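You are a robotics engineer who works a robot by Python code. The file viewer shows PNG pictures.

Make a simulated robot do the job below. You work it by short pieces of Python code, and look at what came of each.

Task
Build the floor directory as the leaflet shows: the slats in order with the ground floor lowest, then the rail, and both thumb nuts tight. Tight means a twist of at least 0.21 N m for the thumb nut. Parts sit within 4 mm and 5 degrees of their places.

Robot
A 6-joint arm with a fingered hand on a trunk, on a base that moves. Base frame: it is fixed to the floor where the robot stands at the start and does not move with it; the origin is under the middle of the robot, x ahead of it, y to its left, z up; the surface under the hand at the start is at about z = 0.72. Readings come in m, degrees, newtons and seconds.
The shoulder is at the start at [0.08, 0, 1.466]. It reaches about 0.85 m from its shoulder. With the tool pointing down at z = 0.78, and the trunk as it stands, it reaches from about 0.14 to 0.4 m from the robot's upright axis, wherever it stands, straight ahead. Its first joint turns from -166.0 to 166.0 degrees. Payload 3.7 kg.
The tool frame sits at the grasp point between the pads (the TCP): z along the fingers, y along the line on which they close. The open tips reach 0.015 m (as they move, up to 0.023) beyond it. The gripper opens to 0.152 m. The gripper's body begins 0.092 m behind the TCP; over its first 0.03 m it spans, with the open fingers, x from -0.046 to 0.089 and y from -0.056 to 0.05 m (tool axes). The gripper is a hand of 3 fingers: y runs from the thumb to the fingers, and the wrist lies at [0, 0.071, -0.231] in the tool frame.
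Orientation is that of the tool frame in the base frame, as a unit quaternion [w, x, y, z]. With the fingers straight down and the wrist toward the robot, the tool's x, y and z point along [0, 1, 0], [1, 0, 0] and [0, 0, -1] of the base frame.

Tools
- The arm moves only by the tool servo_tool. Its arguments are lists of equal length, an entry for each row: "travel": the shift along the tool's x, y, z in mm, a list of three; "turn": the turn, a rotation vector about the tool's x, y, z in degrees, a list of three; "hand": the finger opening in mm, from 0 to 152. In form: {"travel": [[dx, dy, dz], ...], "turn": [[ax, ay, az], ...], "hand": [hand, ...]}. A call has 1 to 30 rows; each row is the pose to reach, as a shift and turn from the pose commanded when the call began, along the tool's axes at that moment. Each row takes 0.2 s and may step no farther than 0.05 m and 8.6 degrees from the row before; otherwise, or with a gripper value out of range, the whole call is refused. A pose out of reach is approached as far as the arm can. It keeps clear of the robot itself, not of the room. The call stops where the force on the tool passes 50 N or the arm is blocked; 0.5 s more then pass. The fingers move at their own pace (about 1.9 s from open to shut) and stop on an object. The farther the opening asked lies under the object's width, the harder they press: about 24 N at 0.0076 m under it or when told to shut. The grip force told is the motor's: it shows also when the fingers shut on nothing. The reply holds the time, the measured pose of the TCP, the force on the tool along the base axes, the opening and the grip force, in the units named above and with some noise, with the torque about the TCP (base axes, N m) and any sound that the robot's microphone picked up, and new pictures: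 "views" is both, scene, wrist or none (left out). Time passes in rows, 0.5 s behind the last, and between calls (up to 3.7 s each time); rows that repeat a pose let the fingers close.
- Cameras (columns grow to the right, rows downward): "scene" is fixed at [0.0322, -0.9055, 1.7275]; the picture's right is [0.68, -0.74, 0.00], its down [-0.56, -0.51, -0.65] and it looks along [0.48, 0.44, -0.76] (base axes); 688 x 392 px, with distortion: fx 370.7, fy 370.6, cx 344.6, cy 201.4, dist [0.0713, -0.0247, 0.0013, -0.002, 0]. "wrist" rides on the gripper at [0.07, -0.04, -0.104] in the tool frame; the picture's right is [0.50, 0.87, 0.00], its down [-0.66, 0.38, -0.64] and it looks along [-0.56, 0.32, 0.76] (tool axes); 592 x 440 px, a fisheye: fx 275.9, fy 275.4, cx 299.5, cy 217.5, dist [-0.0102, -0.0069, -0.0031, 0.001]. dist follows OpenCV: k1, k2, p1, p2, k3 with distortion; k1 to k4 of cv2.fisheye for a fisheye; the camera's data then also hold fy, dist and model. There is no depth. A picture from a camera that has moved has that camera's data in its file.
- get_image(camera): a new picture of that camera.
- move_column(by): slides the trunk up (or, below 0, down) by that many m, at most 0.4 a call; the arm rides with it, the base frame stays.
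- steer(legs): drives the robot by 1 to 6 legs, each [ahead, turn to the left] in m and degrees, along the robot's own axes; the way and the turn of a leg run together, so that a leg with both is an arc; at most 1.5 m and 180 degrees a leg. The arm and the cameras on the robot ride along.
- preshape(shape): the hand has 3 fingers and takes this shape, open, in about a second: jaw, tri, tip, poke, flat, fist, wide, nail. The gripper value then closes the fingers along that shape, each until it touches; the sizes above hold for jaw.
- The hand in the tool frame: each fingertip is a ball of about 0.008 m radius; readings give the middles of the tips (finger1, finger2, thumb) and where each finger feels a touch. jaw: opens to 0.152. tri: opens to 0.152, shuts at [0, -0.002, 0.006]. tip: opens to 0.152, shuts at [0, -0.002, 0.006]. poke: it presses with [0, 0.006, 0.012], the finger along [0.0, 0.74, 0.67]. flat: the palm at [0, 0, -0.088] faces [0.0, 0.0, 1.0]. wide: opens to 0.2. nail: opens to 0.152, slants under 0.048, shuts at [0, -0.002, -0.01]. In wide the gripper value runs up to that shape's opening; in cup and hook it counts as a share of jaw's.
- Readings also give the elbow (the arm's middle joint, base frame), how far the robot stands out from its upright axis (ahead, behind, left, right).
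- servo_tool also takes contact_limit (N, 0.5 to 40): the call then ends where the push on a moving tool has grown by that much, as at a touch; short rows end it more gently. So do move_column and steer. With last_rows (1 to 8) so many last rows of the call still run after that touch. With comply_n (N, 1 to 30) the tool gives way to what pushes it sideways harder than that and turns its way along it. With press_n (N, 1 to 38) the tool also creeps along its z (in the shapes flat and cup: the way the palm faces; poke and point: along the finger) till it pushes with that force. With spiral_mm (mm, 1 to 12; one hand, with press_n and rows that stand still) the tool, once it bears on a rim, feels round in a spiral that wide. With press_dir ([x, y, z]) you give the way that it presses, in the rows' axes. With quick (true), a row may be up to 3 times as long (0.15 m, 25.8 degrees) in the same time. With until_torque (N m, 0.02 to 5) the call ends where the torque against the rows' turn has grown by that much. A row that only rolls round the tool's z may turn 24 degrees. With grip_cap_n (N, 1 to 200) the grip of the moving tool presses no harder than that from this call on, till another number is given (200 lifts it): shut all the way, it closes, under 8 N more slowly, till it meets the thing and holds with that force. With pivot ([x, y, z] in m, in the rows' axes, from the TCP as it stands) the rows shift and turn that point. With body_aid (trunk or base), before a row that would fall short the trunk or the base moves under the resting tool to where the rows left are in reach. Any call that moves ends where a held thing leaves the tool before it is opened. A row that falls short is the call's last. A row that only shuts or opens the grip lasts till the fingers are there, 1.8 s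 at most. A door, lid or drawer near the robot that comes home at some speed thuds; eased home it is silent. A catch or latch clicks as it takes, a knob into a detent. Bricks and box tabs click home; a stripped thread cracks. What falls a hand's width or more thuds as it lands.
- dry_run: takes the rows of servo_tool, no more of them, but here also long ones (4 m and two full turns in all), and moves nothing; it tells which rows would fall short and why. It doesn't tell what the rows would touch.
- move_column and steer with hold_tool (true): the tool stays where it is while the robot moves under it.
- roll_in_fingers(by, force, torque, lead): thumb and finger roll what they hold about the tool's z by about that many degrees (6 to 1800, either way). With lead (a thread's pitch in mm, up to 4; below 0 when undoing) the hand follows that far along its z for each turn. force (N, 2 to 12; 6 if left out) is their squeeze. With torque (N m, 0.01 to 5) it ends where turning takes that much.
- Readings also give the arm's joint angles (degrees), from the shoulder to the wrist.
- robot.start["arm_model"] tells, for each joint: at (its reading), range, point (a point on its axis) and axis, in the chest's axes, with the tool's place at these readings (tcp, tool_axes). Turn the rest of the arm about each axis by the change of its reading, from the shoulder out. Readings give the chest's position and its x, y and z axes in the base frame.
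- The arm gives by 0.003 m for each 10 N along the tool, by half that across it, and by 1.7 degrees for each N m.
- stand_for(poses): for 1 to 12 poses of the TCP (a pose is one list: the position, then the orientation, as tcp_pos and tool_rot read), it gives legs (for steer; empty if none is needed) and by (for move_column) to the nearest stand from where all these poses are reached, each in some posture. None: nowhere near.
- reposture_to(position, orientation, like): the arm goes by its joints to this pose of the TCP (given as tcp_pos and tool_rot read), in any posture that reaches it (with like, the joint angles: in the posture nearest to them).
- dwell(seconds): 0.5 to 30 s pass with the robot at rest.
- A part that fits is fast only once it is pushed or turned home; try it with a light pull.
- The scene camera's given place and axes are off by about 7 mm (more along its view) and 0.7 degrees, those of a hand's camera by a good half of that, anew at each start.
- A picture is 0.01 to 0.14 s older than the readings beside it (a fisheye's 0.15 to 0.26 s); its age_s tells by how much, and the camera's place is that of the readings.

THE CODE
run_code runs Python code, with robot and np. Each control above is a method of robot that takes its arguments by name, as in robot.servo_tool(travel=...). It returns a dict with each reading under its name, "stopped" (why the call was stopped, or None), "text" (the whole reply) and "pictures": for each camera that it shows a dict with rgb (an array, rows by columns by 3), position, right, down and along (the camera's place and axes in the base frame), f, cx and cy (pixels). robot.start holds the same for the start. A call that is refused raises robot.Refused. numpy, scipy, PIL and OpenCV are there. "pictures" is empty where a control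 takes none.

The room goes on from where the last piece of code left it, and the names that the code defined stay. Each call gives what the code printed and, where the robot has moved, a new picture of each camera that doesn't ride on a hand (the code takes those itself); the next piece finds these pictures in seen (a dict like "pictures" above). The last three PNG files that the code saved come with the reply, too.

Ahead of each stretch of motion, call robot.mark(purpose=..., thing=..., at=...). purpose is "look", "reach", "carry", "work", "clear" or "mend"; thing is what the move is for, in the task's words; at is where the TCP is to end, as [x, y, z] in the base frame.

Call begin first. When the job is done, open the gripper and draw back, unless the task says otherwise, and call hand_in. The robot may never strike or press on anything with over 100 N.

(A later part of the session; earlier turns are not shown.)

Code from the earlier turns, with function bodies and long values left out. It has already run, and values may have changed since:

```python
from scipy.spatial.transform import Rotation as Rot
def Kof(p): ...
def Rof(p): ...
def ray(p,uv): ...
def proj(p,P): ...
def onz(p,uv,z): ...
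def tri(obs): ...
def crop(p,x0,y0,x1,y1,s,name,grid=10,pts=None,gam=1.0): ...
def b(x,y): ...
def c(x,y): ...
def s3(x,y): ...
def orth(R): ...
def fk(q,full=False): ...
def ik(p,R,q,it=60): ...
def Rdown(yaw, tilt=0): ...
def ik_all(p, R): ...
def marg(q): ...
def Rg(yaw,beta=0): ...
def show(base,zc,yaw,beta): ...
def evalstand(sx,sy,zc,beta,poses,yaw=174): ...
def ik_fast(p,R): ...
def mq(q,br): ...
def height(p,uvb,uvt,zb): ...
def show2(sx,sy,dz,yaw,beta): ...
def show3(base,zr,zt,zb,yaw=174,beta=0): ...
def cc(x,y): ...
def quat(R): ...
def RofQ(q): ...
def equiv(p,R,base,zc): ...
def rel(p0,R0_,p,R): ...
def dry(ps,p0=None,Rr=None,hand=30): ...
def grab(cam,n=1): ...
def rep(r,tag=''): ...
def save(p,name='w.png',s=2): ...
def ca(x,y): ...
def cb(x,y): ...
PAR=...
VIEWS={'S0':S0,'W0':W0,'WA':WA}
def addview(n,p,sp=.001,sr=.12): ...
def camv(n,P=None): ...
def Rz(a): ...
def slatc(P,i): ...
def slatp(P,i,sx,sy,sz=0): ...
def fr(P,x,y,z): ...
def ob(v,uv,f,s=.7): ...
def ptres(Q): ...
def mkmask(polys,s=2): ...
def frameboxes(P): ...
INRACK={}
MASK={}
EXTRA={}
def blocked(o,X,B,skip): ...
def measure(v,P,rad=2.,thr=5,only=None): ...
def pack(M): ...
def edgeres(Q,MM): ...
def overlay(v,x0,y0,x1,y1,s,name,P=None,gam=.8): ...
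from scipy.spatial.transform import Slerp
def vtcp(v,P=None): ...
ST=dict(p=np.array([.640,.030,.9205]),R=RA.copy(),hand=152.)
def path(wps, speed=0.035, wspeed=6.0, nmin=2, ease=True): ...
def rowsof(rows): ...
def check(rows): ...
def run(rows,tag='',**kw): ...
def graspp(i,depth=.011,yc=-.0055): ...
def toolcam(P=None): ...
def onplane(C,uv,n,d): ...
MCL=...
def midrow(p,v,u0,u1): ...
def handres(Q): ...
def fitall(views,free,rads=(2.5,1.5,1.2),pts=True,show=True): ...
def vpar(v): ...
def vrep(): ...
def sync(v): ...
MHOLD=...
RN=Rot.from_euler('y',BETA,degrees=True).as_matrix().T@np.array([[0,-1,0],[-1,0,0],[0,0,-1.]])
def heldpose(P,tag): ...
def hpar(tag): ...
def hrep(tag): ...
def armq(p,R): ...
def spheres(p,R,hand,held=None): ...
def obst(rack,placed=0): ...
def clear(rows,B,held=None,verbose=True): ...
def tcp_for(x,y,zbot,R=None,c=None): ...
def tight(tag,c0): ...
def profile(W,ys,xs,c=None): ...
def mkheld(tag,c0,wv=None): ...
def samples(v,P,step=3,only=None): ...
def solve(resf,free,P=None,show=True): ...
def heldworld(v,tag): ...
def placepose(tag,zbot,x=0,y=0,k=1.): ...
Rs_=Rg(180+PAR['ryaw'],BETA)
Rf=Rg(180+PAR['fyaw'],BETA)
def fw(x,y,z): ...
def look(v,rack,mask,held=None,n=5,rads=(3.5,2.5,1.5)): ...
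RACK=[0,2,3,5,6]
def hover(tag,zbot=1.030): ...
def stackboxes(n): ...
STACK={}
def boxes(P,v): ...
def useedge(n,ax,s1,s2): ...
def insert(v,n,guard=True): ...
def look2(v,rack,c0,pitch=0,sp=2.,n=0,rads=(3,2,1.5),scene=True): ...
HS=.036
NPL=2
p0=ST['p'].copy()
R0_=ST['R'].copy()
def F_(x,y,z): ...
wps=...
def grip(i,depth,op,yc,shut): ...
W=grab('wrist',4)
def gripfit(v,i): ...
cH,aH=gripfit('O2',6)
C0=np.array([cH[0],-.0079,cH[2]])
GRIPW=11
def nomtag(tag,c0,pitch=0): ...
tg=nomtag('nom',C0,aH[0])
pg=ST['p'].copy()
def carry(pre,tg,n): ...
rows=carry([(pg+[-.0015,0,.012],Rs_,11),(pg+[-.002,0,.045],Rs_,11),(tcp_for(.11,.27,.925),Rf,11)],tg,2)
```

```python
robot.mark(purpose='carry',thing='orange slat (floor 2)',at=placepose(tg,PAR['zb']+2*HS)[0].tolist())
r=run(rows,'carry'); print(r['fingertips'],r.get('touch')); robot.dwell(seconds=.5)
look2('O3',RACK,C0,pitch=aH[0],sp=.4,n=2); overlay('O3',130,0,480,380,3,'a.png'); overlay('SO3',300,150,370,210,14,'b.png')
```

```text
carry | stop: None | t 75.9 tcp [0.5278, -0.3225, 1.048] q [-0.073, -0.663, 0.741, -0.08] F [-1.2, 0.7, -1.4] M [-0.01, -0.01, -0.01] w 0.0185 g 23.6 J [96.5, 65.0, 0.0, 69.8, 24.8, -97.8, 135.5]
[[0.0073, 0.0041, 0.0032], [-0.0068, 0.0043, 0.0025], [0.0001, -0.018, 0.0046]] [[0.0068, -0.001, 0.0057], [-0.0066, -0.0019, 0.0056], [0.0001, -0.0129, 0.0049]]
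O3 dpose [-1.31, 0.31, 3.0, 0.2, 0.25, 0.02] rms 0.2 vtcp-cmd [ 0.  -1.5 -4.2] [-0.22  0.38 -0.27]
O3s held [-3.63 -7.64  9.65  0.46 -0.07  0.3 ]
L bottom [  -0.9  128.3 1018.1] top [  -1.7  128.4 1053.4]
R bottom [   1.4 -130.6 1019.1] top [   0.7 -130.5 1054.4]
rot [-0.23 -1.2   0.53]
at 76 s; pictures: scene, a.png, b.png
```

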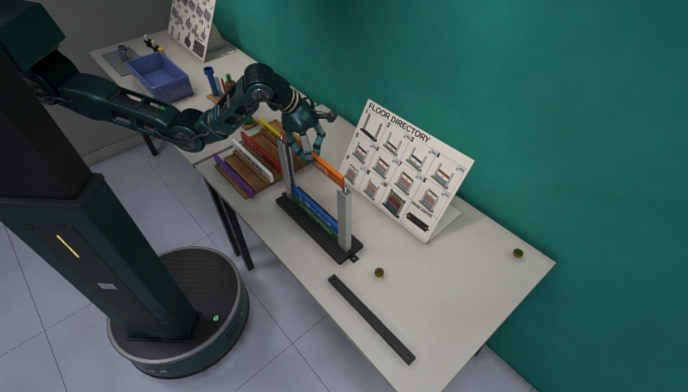

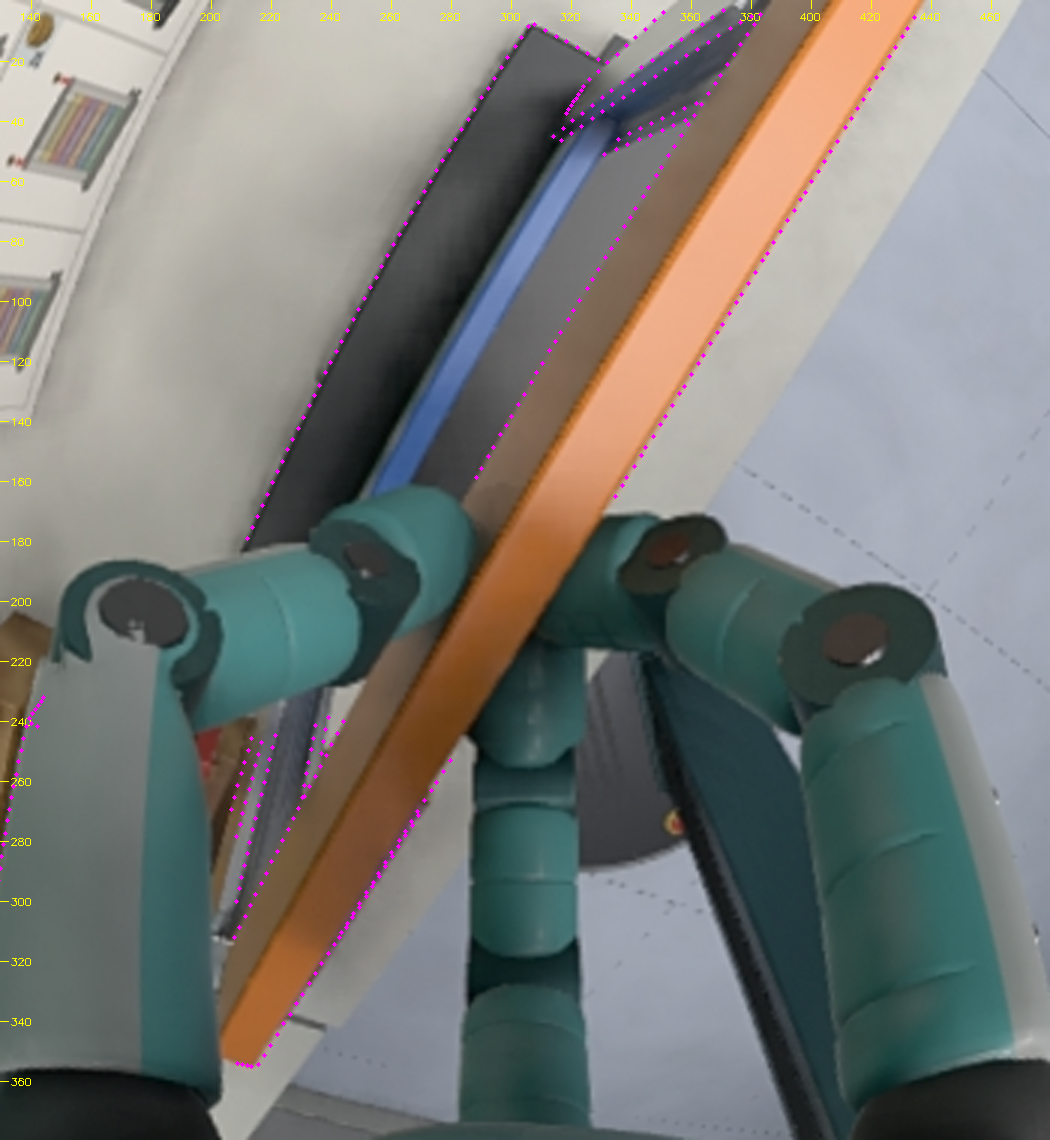

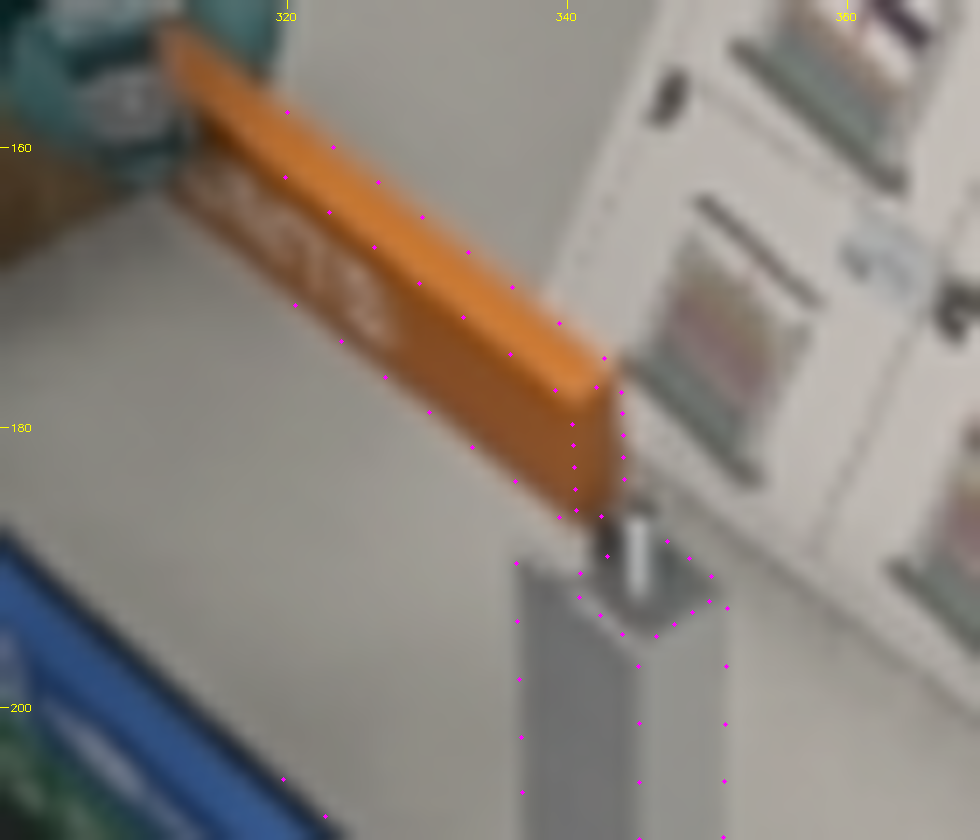

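```python
def insert(v,n,y=.0003):
    tag=v+'s'; sync(v); zt=PAR['zt']; zs=PAR['zb']+n*HS
    zin=max(zt-.016,zs+.005)
    rows=path([(*placepose(tag,zt+.003,y=y),GRIPW),(*placepose(tag,zin,y=y),GRIPW)],speed=.0045,wspeed=.8,ease=False)
    r=run(rows,'enter',contact_limit=3)
    if r['stopped']: return r
    xk=.0008*(zt-zs)/.254
    if zin-zs>.012:
        r=run(path([(*placepose(tag,zs+.005,x=xk,y=y),GRIPW)],speed=.02),'slide')
        if r['stopped'] or abs(r['ft_force'][2])>6: return r
    r=run(path([(*placepose(tag,zs-.005,x=xk,y=y),GRIPW)],speed=.002,ease=False),'seat',contact_limit=3)
    c_,Rh=heldpose(PAR,tag); print('bottom z by reading',(np.array(r['tcp_pos'])+RofQ(r['tool_rot'])@c_)[2]-PAR['h']/2,'expected',zs)
    return r
def run(rows,tag='',**kw):
    r=robot.servo_tool(**rowsof(rows),**kw); rep(r,tag)
    if r['stopped'] is None and 'press_n' not in kw and 'comply_n' not in kw: ST.update(p=np.array(rows[-1][0]),R=rows[-1][1],hand=rows[-1][2])
    else: ST.update(p=np.array(r['tcp_pos']),R=RofQ(r['tool_rot']),hand=rows[-1][2])
    return r
r=insert('O3',2)
look2('O4',RACK,heldpose(PAR,'O3s')[0],pitch=.3,sp=.5,n=2,scene=False); save(VIEWS['O4']); crop(grab('scene',4),250,110,390,270,6,'b.png')
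```

```text
enter | stop: None | t 78.2 tcp [0.5271, -0.3207, 1.0285] q [-0.079, -0.659, 0.744, -0.074] F [0.0, 2.2, 0.5] M [-0.08, 0.01, 0.01] w 0.0187 g 24.1 J [95.9, 63.0, 0.0, 69.7, 23.4, -96.2, 135.4]
slide | stop: None | t 80.8 tcp [0.5287, -0.3185, 0.865] q [-0.078, -0.659, 0.745, -0.071] F [-3.0, -0.2, 0.8] M [0.02, 0.11, 0.0] w 0.0191 g 24.1 J [95.7, 48.7, 0.0, 62.9, 23.7, -77.0, 127.2]
seat | stop: stopped in row 3: the force on the tool changed by as much as was asked; the commanded pose now lies on the row's line, as far along as the tool got | t 81.9 tcp [0.5282, -0.3192, 0.8635] q [-0.078, -0.659, 0.745, -0.07] F [-4.5, 0.5, -0.6] M [0.01, 0.03, 0.01] w 0.0191 g 24.1 J [95.7, 48.8, 0.0, 62.4, 23.7, -76.6, 127.1]
bottom z by reading 0.8356864810361536 expected 0.8307023123089048
O4 dpose [-0.01, -0.19, 0.34, -0.09, 0.11, 0.05] rms 0.25 vtcp-cmd [ 0.7 -0.6  0.1] [-0.06  0.09  0.08]
O4s held [-3.95 -7.3   9.22 -0.11 -1.51  0.63]
L bottom [  1.1 130.7 835.6] top [  0.1 130.9 870.9]
R bottom [   0.6 -128.2  836.7] top [  -0.3 -128.   871.9]
rot [-0.23 -1.55 -0.09]
at 82 s; pictures: scene, w.png, b.png
```

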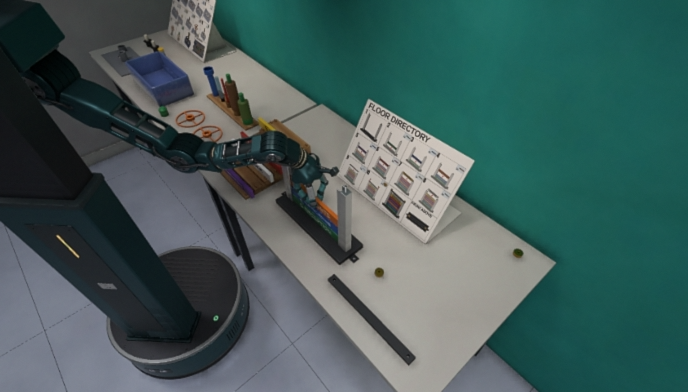

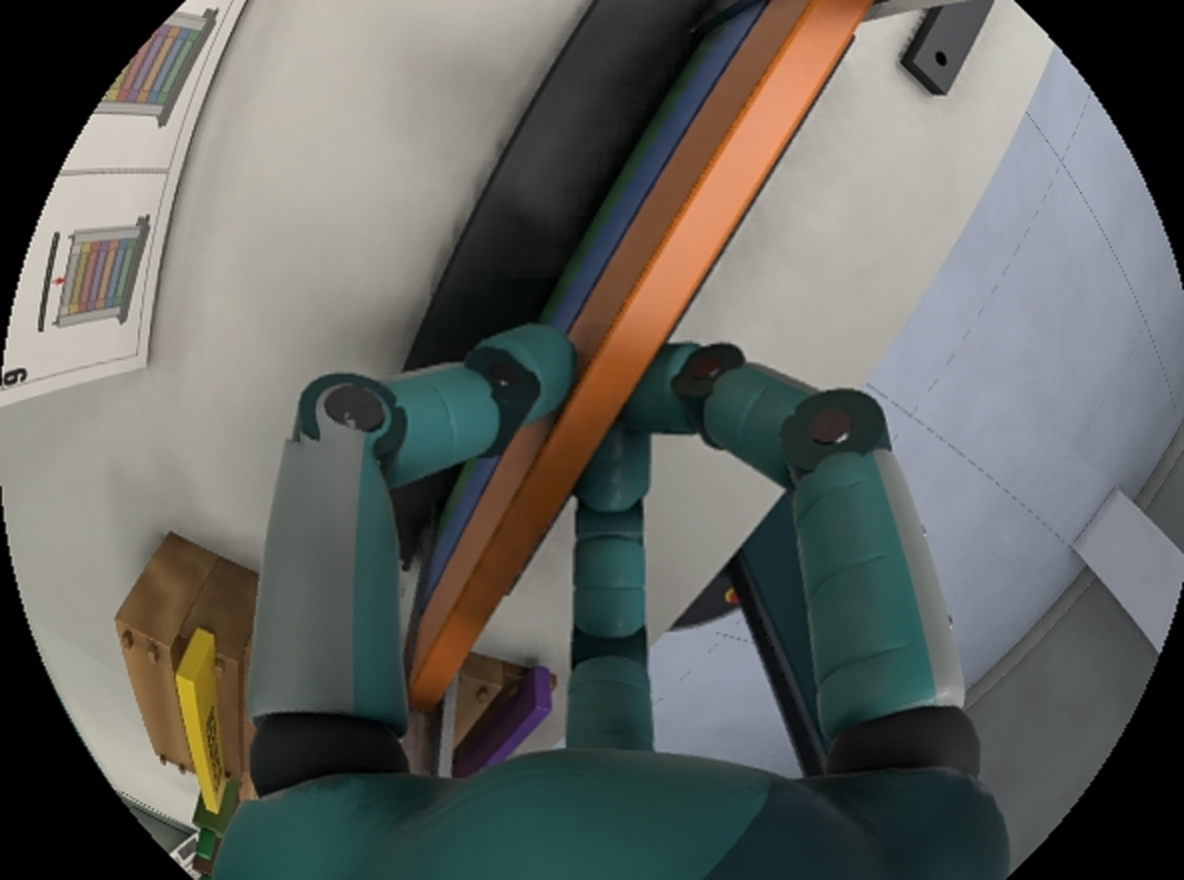

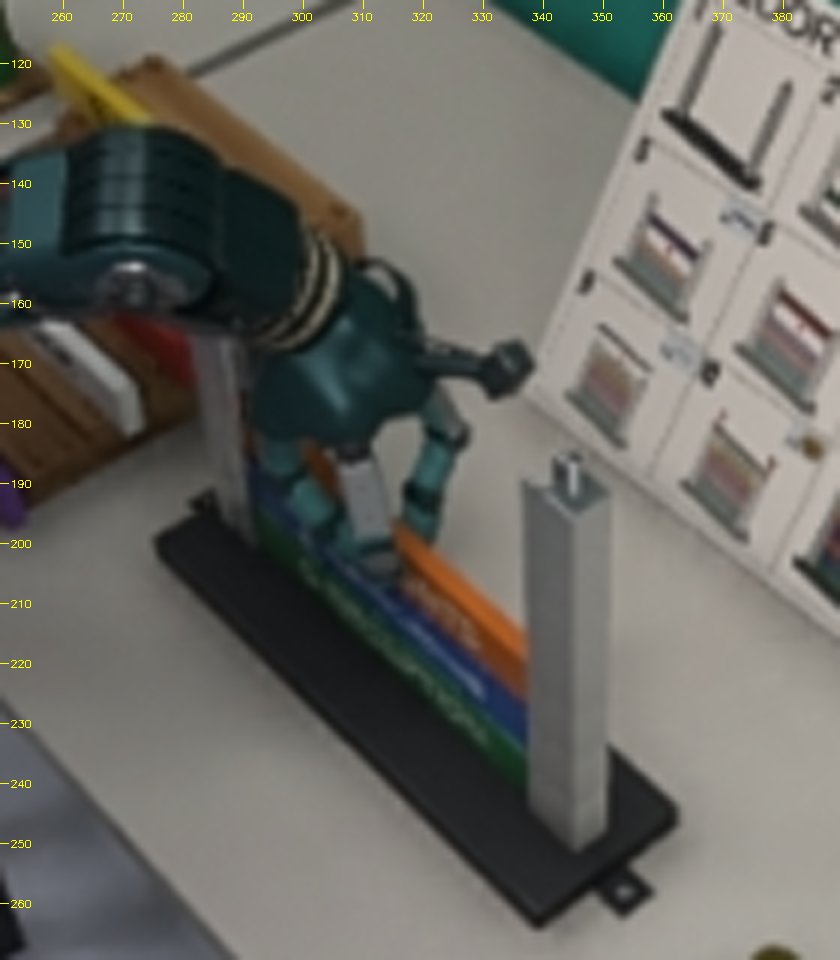

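```python
p1=ST['p']+fw(-.0008,-.0009,-.001); R1=ST['R'].copy()
r=run([(p1,R1,11),(p1-[0,0,.002],R1,11)],'ease')
r=run([(p1-[0,0,z],R1,11) for z in(.0035,.005,.0065,.008)],'seat',contact_limit=3)
c_,Rh=heldpose(PAR,'O3s'); print('bottom z by reading',(np.array(r['tcp_pos'])+RofQ(r['tool_rot'])@c_)[2]-PAR['h']/2,'expected',PAR['zb']+2*HS)
look2('O5',RACK,heldpose(PAR,'O3s')[0],pitch=.1,sp=.5,n=2,scene=False)
```

```text
ease | stop: None | t 82.8 tcp [0.5287, -0.3203, 0.8609] q [-0.077, -0.659, 0.745, -0.071] F [-3.2, -0.4, -0.9] M [0.01, 0.07, 0.04] w 0.0191 g 24.0 J [95.8, 48.8, 0.0, 61.8, 23.9, -76.2, 126.8]
seat | stop: stopped in row 4: the force on the tool changed by as much as was asked; the commanded pose now lies on the row's line, as far along as the tool got | t 84.3 tcp [0.528, -0.322, 0.8591] q [-0.077, -0.659, 0.745, -0.072] F [0.2, 0.0, -0.1] M [0.05, 0.04, 0.03] w 0.0191 g 23.8 J [95.9, 48.7, 0.0, 61.6, 24.0, -75.8, 126.5]
bottom z by reading 0.8313176960381953 expected 0.8307023123089048
O5 dpose [0.04, -0.68, 0.6, -0.24, 0.01, 0.01] rms 0.26 vtcp-cmd [ 0.7  0.6 -0.3] [-0.15 -0.1   0.06]
O5s held [-3.28 -6.85  9.89 -1.11 -2.99  0.87]
L bottom [  0.5 128.  828.3] top [ -1.4 128.7 863.6]
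R bottom [   1.1 -130.8  833.4] top [  -0.8 -130.1  868.7]
rot [-1.13 -3.17  0.17]
at 84 s; pictures: scene
```

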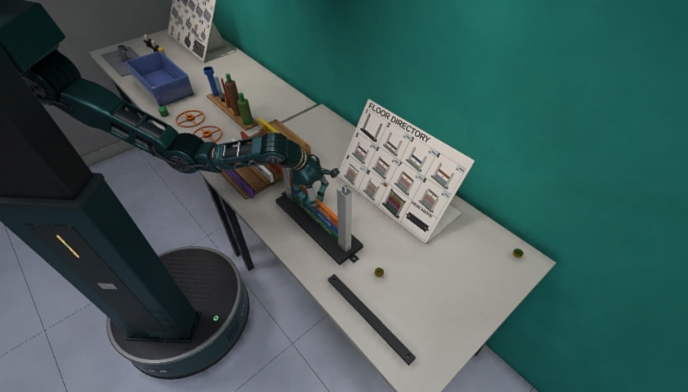

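```python
sync('O5'); NPL=3
p0=ST['p'].copy(); R0_=ST['R'].copy(); pg=graspp(0,.010,-.0075)
wps=[(p0+[0,0,.035],R0_,34),(F_(-.075,.02,p0[2]+.055),Rf,34),(F_(-.118,.115,.895),Rf,32),(F_(-.118,.25,.855),Rf,32),(pg+[-.004,-.012,.046],Rs_,32),(pg+[0,0,.028],Rs_,32)]
rows=path(wps,speed=.04); ST['hand']=34; cl=clear(rows,obst(RACK,3)); check(rows)
if cl[2:-2].min()>.02:
    robot.mark(purpose='clear',thing='orange slat (floor 2)',at=(p0+[0,0,.035]).tolist())
    r=run([(p0,R0_,34)],'open')
    robot.mark(purpose='reach',thing='purple slat (floor 3)',at=pg.tolist())
    r=run(path(wps,speed=.04),'topurple'); robot.dwell(seconds=.5)
    look('P1',RACK,MCL); overlay('P1',70,0,540,380,2,'a.png'); crop(grab('scene',4),250,110,390,270,6,'b.png')
```

```text
[ 0.529 -0.321  0.874] clr -4 ('finger', 'stack') [ 96.  50.  62.  24. -78. 127.]
[ 0.524 -0.32   0.9  ] clr 10 ('finger', 'stack') [ 96.  51.  66.  24. -82. 129.]
[ 0.483 -0.304  0.912] clr 26 ('finger', 'stack') [ 99.  46.  80.  25. -91. 130.]
[ 0.456 -0.282  0.913] clr 42 ('palm', 'wallFL') [101.  41.  91.  27. -97. 131.]
[ 0.441 -0.246  0.907] clr 43 ('palm', 'wallFL') [ 100.   35.  101.   27. -102.  134.]
[ 0.432 -0.206  0.898] clr 41 ('finger', 'wallFL') [  99.   29.  111.   26. -104.  136.]
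[ 0.432 -0.169  0.889] clr 42 ('finger', 'wallFL') [  96.   24.  118.   24. -105.  139.]
[ 0.436 -0.132  0.878] clr 46 ('cam', 'wallFL') [  92.   19.  124.   22. -105.  142.]
[ 0.441 -0.095  0.866] clr 45 ('cam', 'postL') [  87.   14.  128.   19. -104.  144.]
[ 0.446 -0.059  0.855] clr 51 ('cam', 'postL') [  81.   10.  132.   15. -102.  148.]
[ 0.453 -0.019  0.847] clr 45 ('finger', 'slat0') [  74.    6.  135.   10. -100.  152.]
[0.46  0.019 0.838] clr 36 ('finger', 'slat0') [ 66.   3. 136.   5. -98. 157.]
[0.467 0.045 0.823] clr 21 ('finger', 'slat0') [ 60.   0. 135.   1. -94. 161.]
[0.469 0.051 0.811] clr 10 ('finger', 'slat0') [ 58.  -1. 134.  -0. -91. 162.]
dry: 14 every row is in reach
open | stop: None | t 85.7 tcp [0.5282, -0.3223, 0.8588] q [-0.077, -0.658, 0.745, -0.072] F [0.7, -0.1, 0.4] M [0.01, -0.04, -0.04] w 0.0352 g 0.0 J [95.9, 48.7, 0.0, 61.6, 24.0, -75.8, 126.6]
topurple | stop: None | t 89.0 tcp [0.4677, 0.0527, 0.8107] q [-0.078, -0.662, 0.742, -0.07] F [-0.2, 0.8, 0.1] M [-0.02, -0.02, -0.03] w 0.0319 g 0.0 J [57.7, -1.2, 0.0, 134.0, -0.8, -91.3, 162.5]
P1 dpose [-0.82, -0.16, -0.48, -0.2, 0.12, -0.05] rms 0.19 vtcp-cmd [ 0.7  1.4 -0.6] [-0.16  0.04 -0.01]
at 89 s; pictures: scene, a.png, b.png
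```

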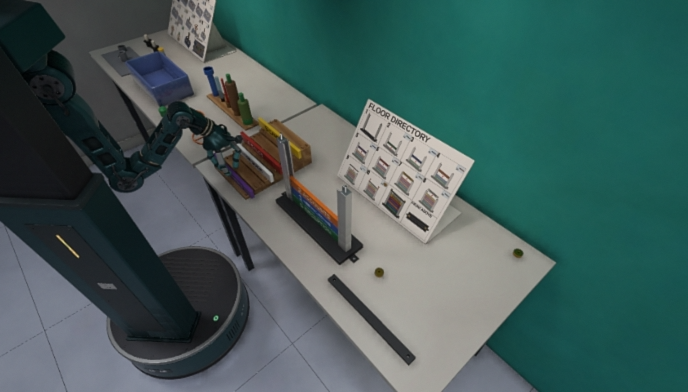

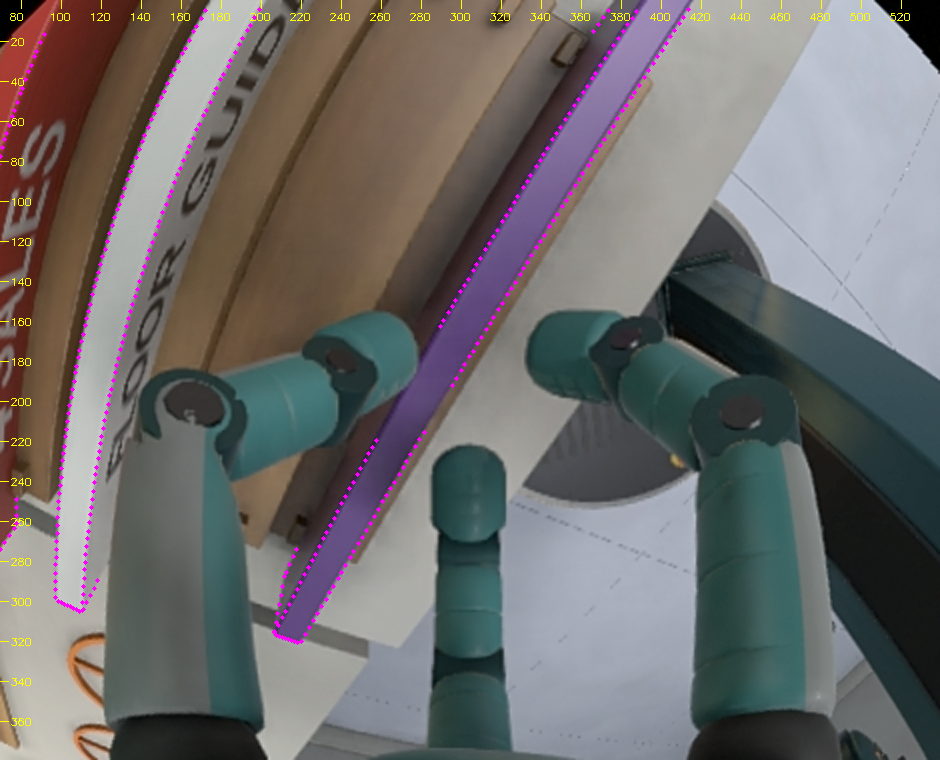

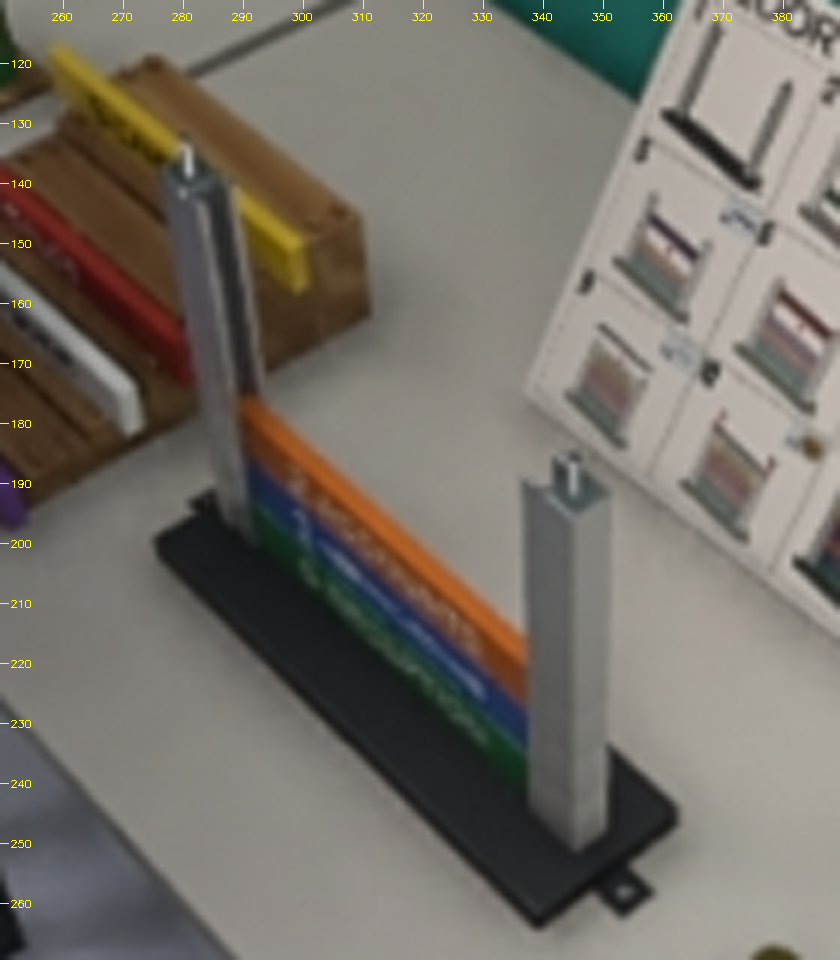

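```python
def softsync(v,k=.5):
    p,R=vtcp(v); ST['p']=ST['p']+(p-ST['p'])*k; ST['R']=Slerp([0,1],Rot.from_matrix([ST['R'],R]))(k).as_matrix()
softsync('P1'); cH=grip(0,.010,32,-.0075,11)
cH,aH=gripfit('P2',0); C0=np.array([cH[0],-.0077,cH[2]]); tg=nomtag('nom',C0,aH[0]); PAR['nom_h4']=.7; pg=ST['p'].copy()
rows=carry([(pg+[0,0,.012],Rs_,11),(pg+[0,0,.045],Rs_,11),(tcp_for(-.025,.345,.85),Rf,11),(tcp_for(.04,.31,.89),Rf,11),(tcp_for(.073,.24,.938),Rf,11)],tg,3)
save(VIEWS['P2'])
```

```text
down | stop: None | t 91.1 tcp [0.4699, 0.05, 0.7823] q [-0.078, -0.663, 0.742, -0.07] F [0.6, 0.8, 0.1] M [0.01, -0.01, -0.02] w 0.0319 g 0.0 J [58.2, -3.9, 0.0, 129.8, -0.4, -84.5, 162.2]
close | stop: None | t 92.8 tcp [0.4699, 0.0499, 0.7822] q [-0.078, -0.663, 0.742, -0.07] F [-0.3, 0.1, -0.5] M [0.01, 0.01, 0.01] w 0.0172 g 20.3 J [58.2, -3.9, 0.0, 129.8, -0.4, -84.4, 162.2]
[[0.0067, 0.0042, 0.002], [-0.007, 0.0044, 0.0022], [-0.0001, -0.0192, 0.0059]] [[0.0058, -0.0015, 0.0056], [-0.0054, -0.0018, 0.0058], [-0.0005, -0.0142, 0.0062]]
P2 vtcp-cmd [ 0.8 -0.4 -0.5] in hand [-1.7 -6.7 12.9] [-0.04 -0.22 -0.07] n 365
clr [ 2. 21. 41. 37. 36. 45. 37. 35. 42. 50. 36. 31. 31. 29. 30. 37. 26. 12. 12. 11.  9.  9.  9.]
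dry: 23 every row is in reach
at 93 s; pictures: scene, w.png
```

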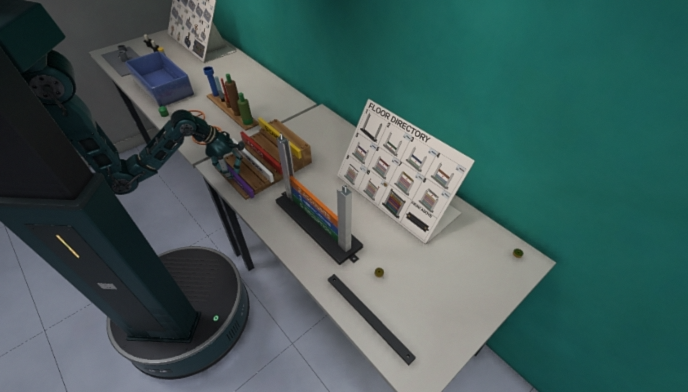

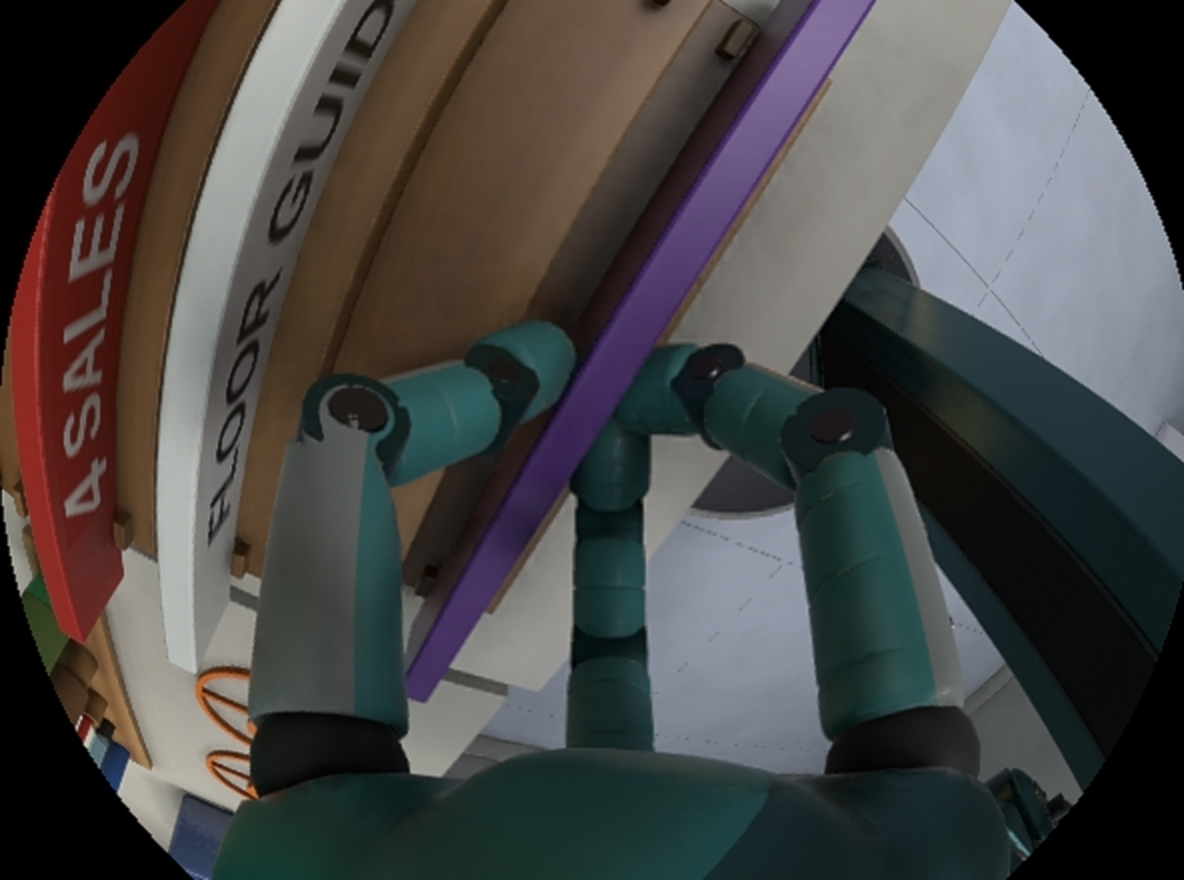

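```python
def carry(pre,tg,n):
    wps=pre+[(tcp_for(.062,.13,1.003),Rf,GRIPW),(tcp_for(.032,.025,1.04),Rf,GRIPW),(*placepose(tg,1.042,y=.001),GRIPW)]
    rows=path(wps,speed=.036); rows+=[(*placepose(tg,z,y=.001),GRIPW) for z in(1.037,1.031,1.026,1.024)]
    print('clr',(clear(rows,obst(RACK,n),True,False)*1000).round()); check(rows); return rows
rows=carry([(pg+[0,0,.012],Rs_,11),(pg+[0,0,.045],Rs_,11),(tcp_for(-.025,.345,.85),Rf,11),(tcp_for(.04,.31,.89),Rf,11),(tcp_for(.073,.24,.938),Rf,11)],tg,3)
robot.mark(purpose='carry',thing='purple slat (floor 3)',at=placepose(tg,PAR['zb']+3*HS)[0].tolist())
r=run(rows,'carry'); print(r['fingertips'],r.get('touch')); robot.dwell(seconds=.5)
look2('P3',RACK,C0,pitch=aH[0],sp=.4,n=3); overlay('P3',130,0,480,380,3,'a.png'); overlay('SP3',300,150,370,210,14,'b.png')
```

```text
clr [ 2. 21. 41. 37. 36. 45. 37. 35. 42. 50. 36. 31. 31. 29. 30. 38. 27. 12. 12. 11.  8.  8.  8.]
dry: 23 every row is in reach
carry | stop: None | t 97.9 tcp [0.528, -0.3178, 1.053] q [-0.073, -0.662, 0.742, -0.074] F [0.3, 0.2, -1.7] M [-0.02, 0.0, 0.0] w 0.0192 g 23.7 J [96.1, 65.5, 0.0, 70.1, 24.5, -99.1, 136.4]
[[0.0067, 0.0042, 0.002], [-0.007, 0.0044, 0.0022], [0.0004, -0.0182, 0.0052]] [[0.0064, -0.0012, 0.0051], [-0.0051, -0.001, 0.005], [0.0004, -0.0134, 0.005]]
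P3 dpose [-1.36, 1.54, 1.57, 0.09, 0.41, 0.06] rms 0.2 vtcp-cmd [-0.2  0.4 -1.2] [-0.2   0.24 -0.24]
P3s held [-1.7  -7.68 12.1  -0.03 -0.64 -0.24]
L bottom [   0.1  130.9 1023. ] top [  -0.5  131.  1058.3]
R bottom [  -0.1 -128.  1024.1] top [  -0.8 -127.9 1059.3]
rot [-0.23 -1.09 -0.05]
at 98 s; pictures: scene, a.png, b.png
```

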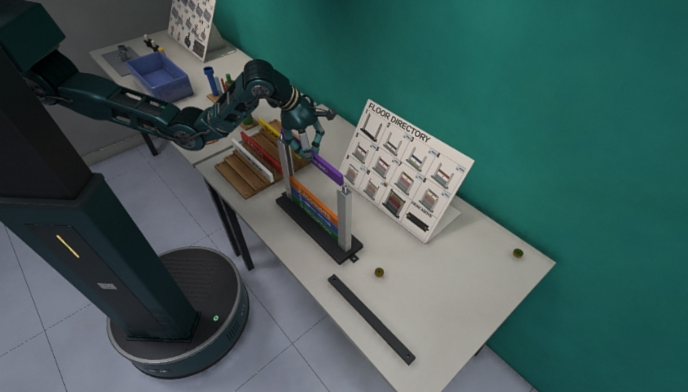

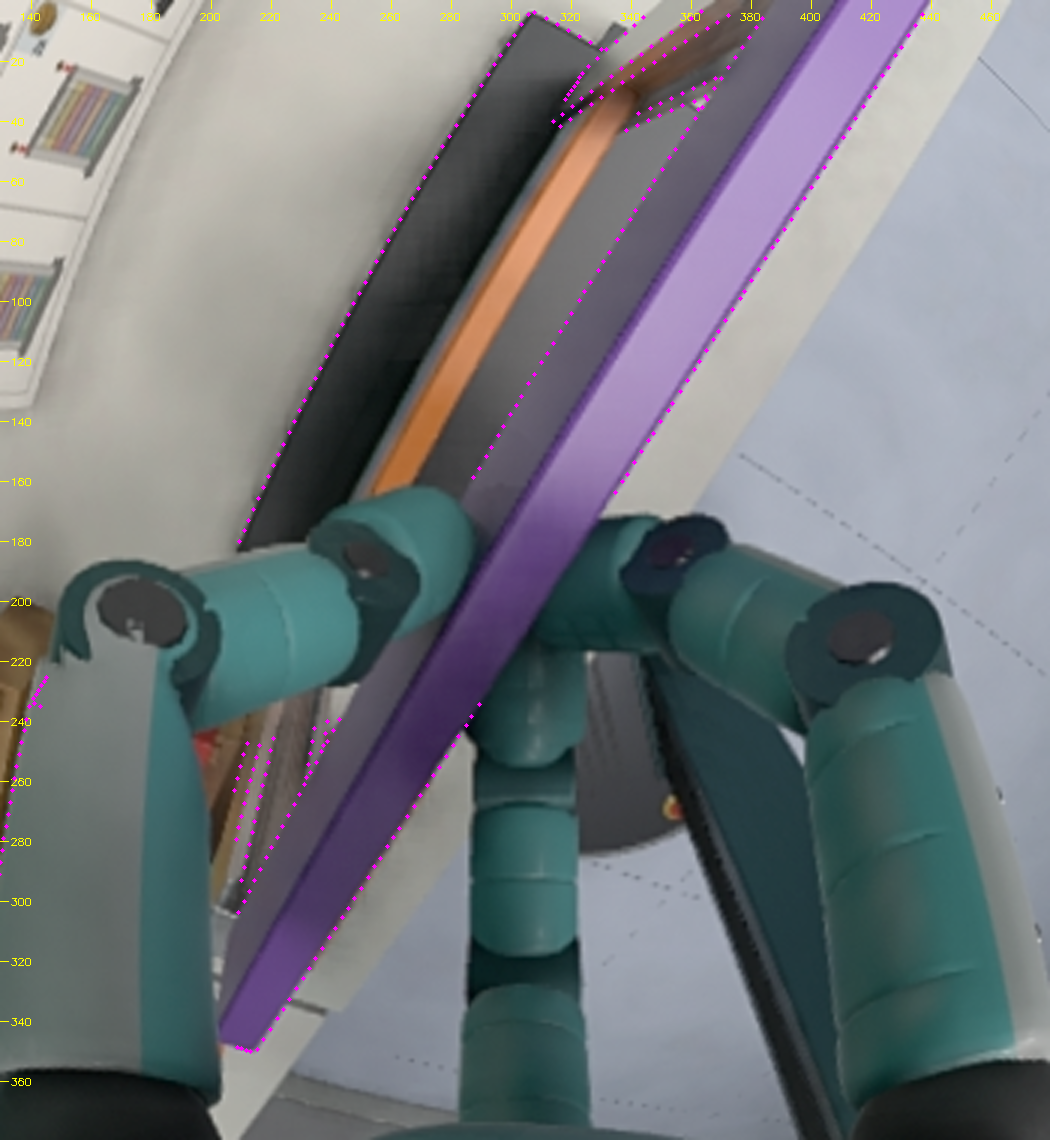

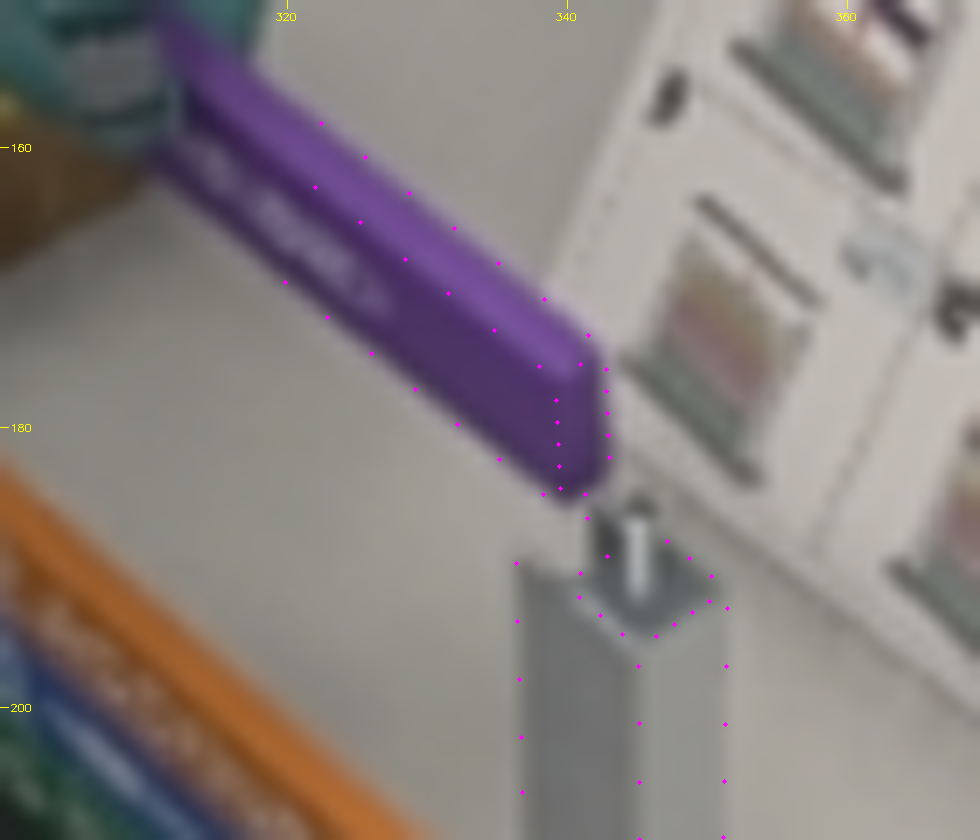

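```python
def insert(v,n,y=.0004,x=-.0002):
    tag=v+'s'; sync(v); zt=PAR['zt']; zs=PAR['zb']+n*HS
    zin=max(zt-.016,zs+.004)
    rows=path([(*placepose(tag,zt+.003,x=x,y=y),GRIPW),(*placepose(tag,zin,x=x,y=y),GRIPW)],speed=.0045,wspeed=.8,ease=False)
    r=run(rows,'enter',contact_limit=3.5)
    if r['stopped']: return r
    if zin-zs>.012:
        r=run(path([(*placepose(tag,zs+.004,x=x,y=y),GRIPW)],speed=.02),'slide')
        if r['stopped'] or abs(r['ft_force'][2])>6: return r
    r=run(path([(*placepose(tag,zs-.004,x=x,y=y),GRIPW)],speed=.002,ease=False),'seat',contact_limit=4)
    c_,Rh=heldpose(PAR,tag); print('bottom z by reading',(np.array(r['tcp_pos'])+RofQ(r['tool_rot'])@c_)[2]-PAR['h']/2,'expected',zs)
    return r
r=insert('P3',3)
look2('P4',RACK,heldpose(PAR,'P3s')[0],pitch=0,sp=.3,n=3,scene=False); save(VIEWS['P4']); crop(grab('scene',4),250,110,390,270,6,'b.png')
```

```text
enter | stop: None | t 100.1 tcp [0.5277, -0.3184, 1.0273] q [-0.078, -0.663, 0.741, -0.065] F [0.0, 0.5, -1.1] M [0.08, -0.01, 0.02] w 0.0192 g 24.2 J [95.7, 63.3, 0.0, 68.8, 23.5, -96.8, 135.2]
slide | stop: None | t 102.2 tcp [0.5267, -0.3184, 0.9012] q [-0.078, -0.663, 0.741, -0.065] F [0.0, -0.1, -1.1] M [0.03, -0.01, 0.02] w 0.0187 g 23.8 J [95.9, 51.5, 0.0, 65.4, 23.7, -82.9, 129.0]
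seat | stop: stopped in row 5: the force on the tool changed by as much as was asked; the commanded pose now lies on the row's line, as far along as the tool got | t 103.8 tcp [0.5279, -0.3176, 0.8967] q [-0.078, -0.663, 0.742, -0.066] F [-1.7, -1.1, 1.3] M [0.0, -0.06, 0.01] w 0.0183 g 23.5 J [95.7, 51.1, 0.0, 65.2, 23.6, -82.3, 128.9]
bottom z by reading 0.866831295594595 expected 0.8667023123089048
P4 dpose [-0.13, 0.92, -0.81, 0.02, 0.1, 0.05] rms 0.2 vtcp-cmd [ 0.4 -1.2  1.4] [-0.16  0.01 -0.06]
P4s held [-1.82 -8.13 12.02 -0.12  0.35 -0.02]
L bottom [  0.3 129.2 868.6] top [  0.8 129.1 903.9]
R bottom [  -0.2 -129.7  867.9] top [   0.3 -129.7  903.2]
rot [ 0.15  0.83 -0.1 ]
at 104 s; pictures: scene, w.png, b.png
```

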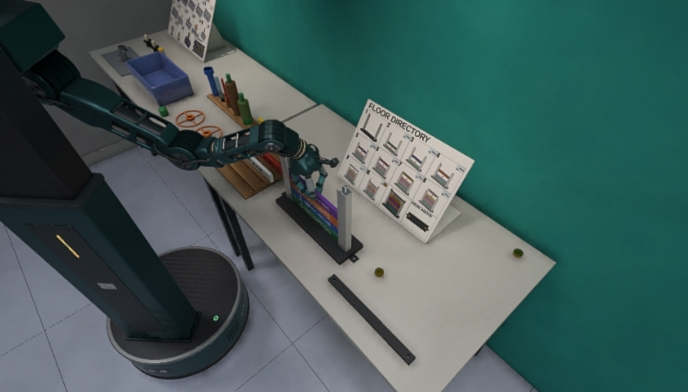

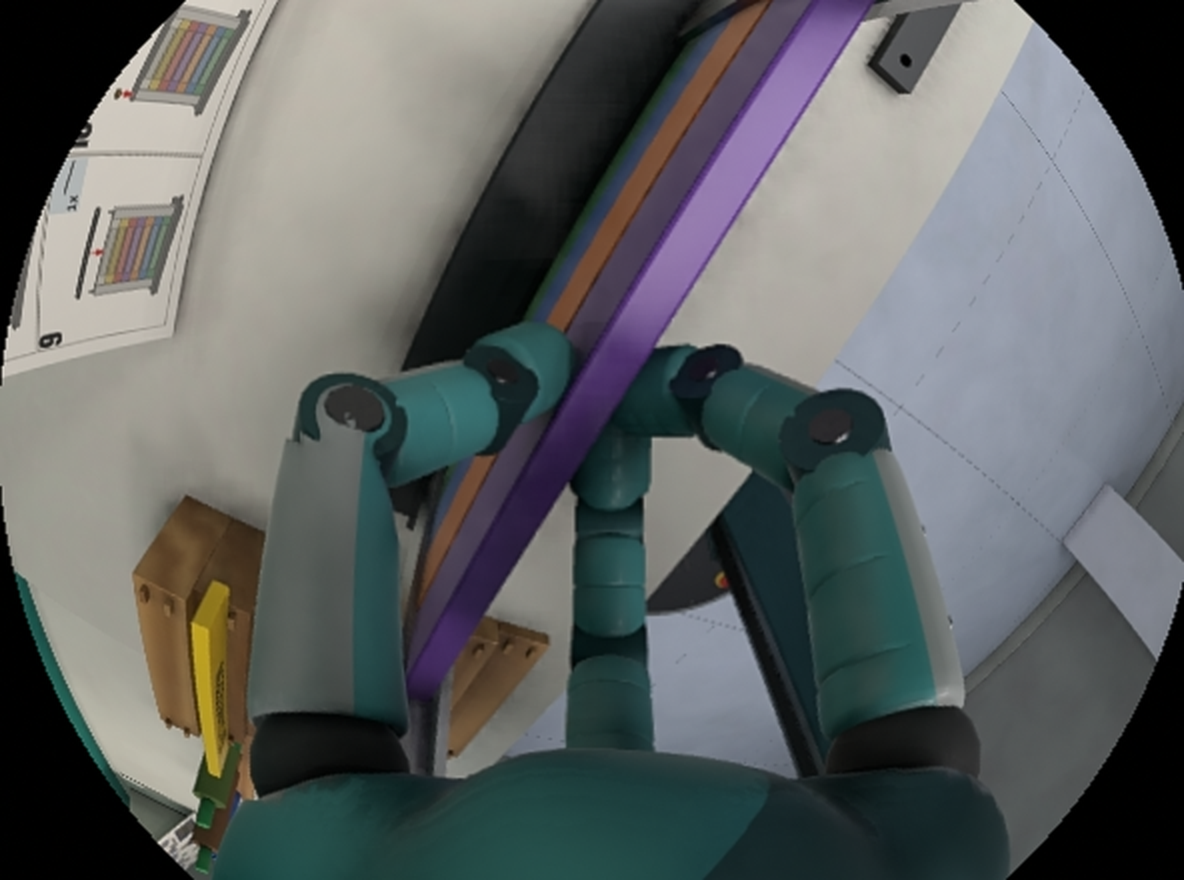

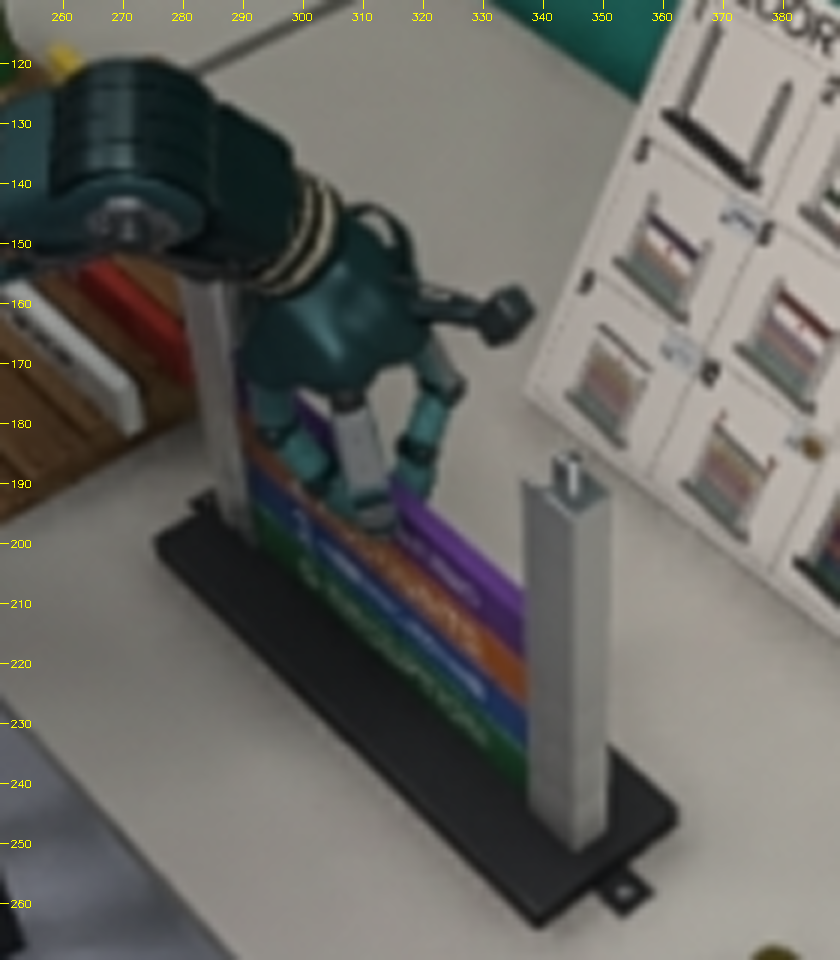

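```python
softsync('P4'); NPL=4
def back(i,n,name,nxt,v):
    p0=ST['p'].copy(); R0_=ST['R'].copy(); pg=graspp(i,.010,-.0075)
    z1=p0[2]+.035
    wps=[(p0+[0,0,.035],R0_,34),(F_(.035,.035,max(z1+.015,1.005)),Rf,34),(F_(.062,.13,1.028),Rf,32),(F_(.07,.25,.965),Rf,32),(pg+[0,-.012,.06],Rs_,32),(pg+[0,0,.028],Rs_,32)]
    h=ST['hand']; ST['hand']=34; rows=path(wps,speed=.04); cl=clear(rows,obst(RACK,n),None,False); print((cl*1000).round()); check(rows)
    if cl[2:-2].min()<.018: clear(rows,obst(RACK,n)); ST['hand']=h; return False
    robot.mark(purpose='clear',thing=name,at=(p0+[0,0,.035]).tolist())
    r=run([(p0,R0_,34)],'open')
    robot.mark(purpose='reach',thing=nxt,at=pg.tolist())
    r=run(rows,'back'); robot.dwell(seconds=.5)
    look(v,RACK,MCL); overlay(v,70,0,540,380,2,'a.png'); crop(grab('scene',4),250,110,390,270,6,'b.png'); return True
back(3,4,'purple slat (floor 3)','red slat (floor 4)','R1')
```

```text
[ 2. 14. 38. 28. 20. 20. 29. 34. 35. 48. 72. 69. 49. 21. 10.]
dry: 15 every row is in reach
open | stop: None | t 105.2 tcp [0.5282, -0.3166, 0.8968] q [-0.079, -0.663, 0.742, -0.065] F [-0.2, 0.8, 0.9] M [0.01, 0.02, -0.03] w 0.0344 g 0.0 J [95.6, 51.1, 0.0, 65.1, 23.6, -82.2, 128.9]
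back | stop: None | t 108.7 tcp [0.594, 0.0401, 0.8465] q [-0.077, -0.666, 0.738, -0.071] F [0.5, -0.3, 0.6] M [0.01, 0.03, -0.02] w 0.0335 g 0.1 J [53.4, 20.4, 0.0, 113.0, -3.3, -91.9, 165.2]
R1 dpose [-2.14, 0.33, -0.62, 0.03, 0.22, 0.04] rms 0.2 vtcp-cmd [-0.3  1.7 -0.1] [ 0.04  0.18 -0.51]
at 109 s; pictures: scene, a.png, b.png
```

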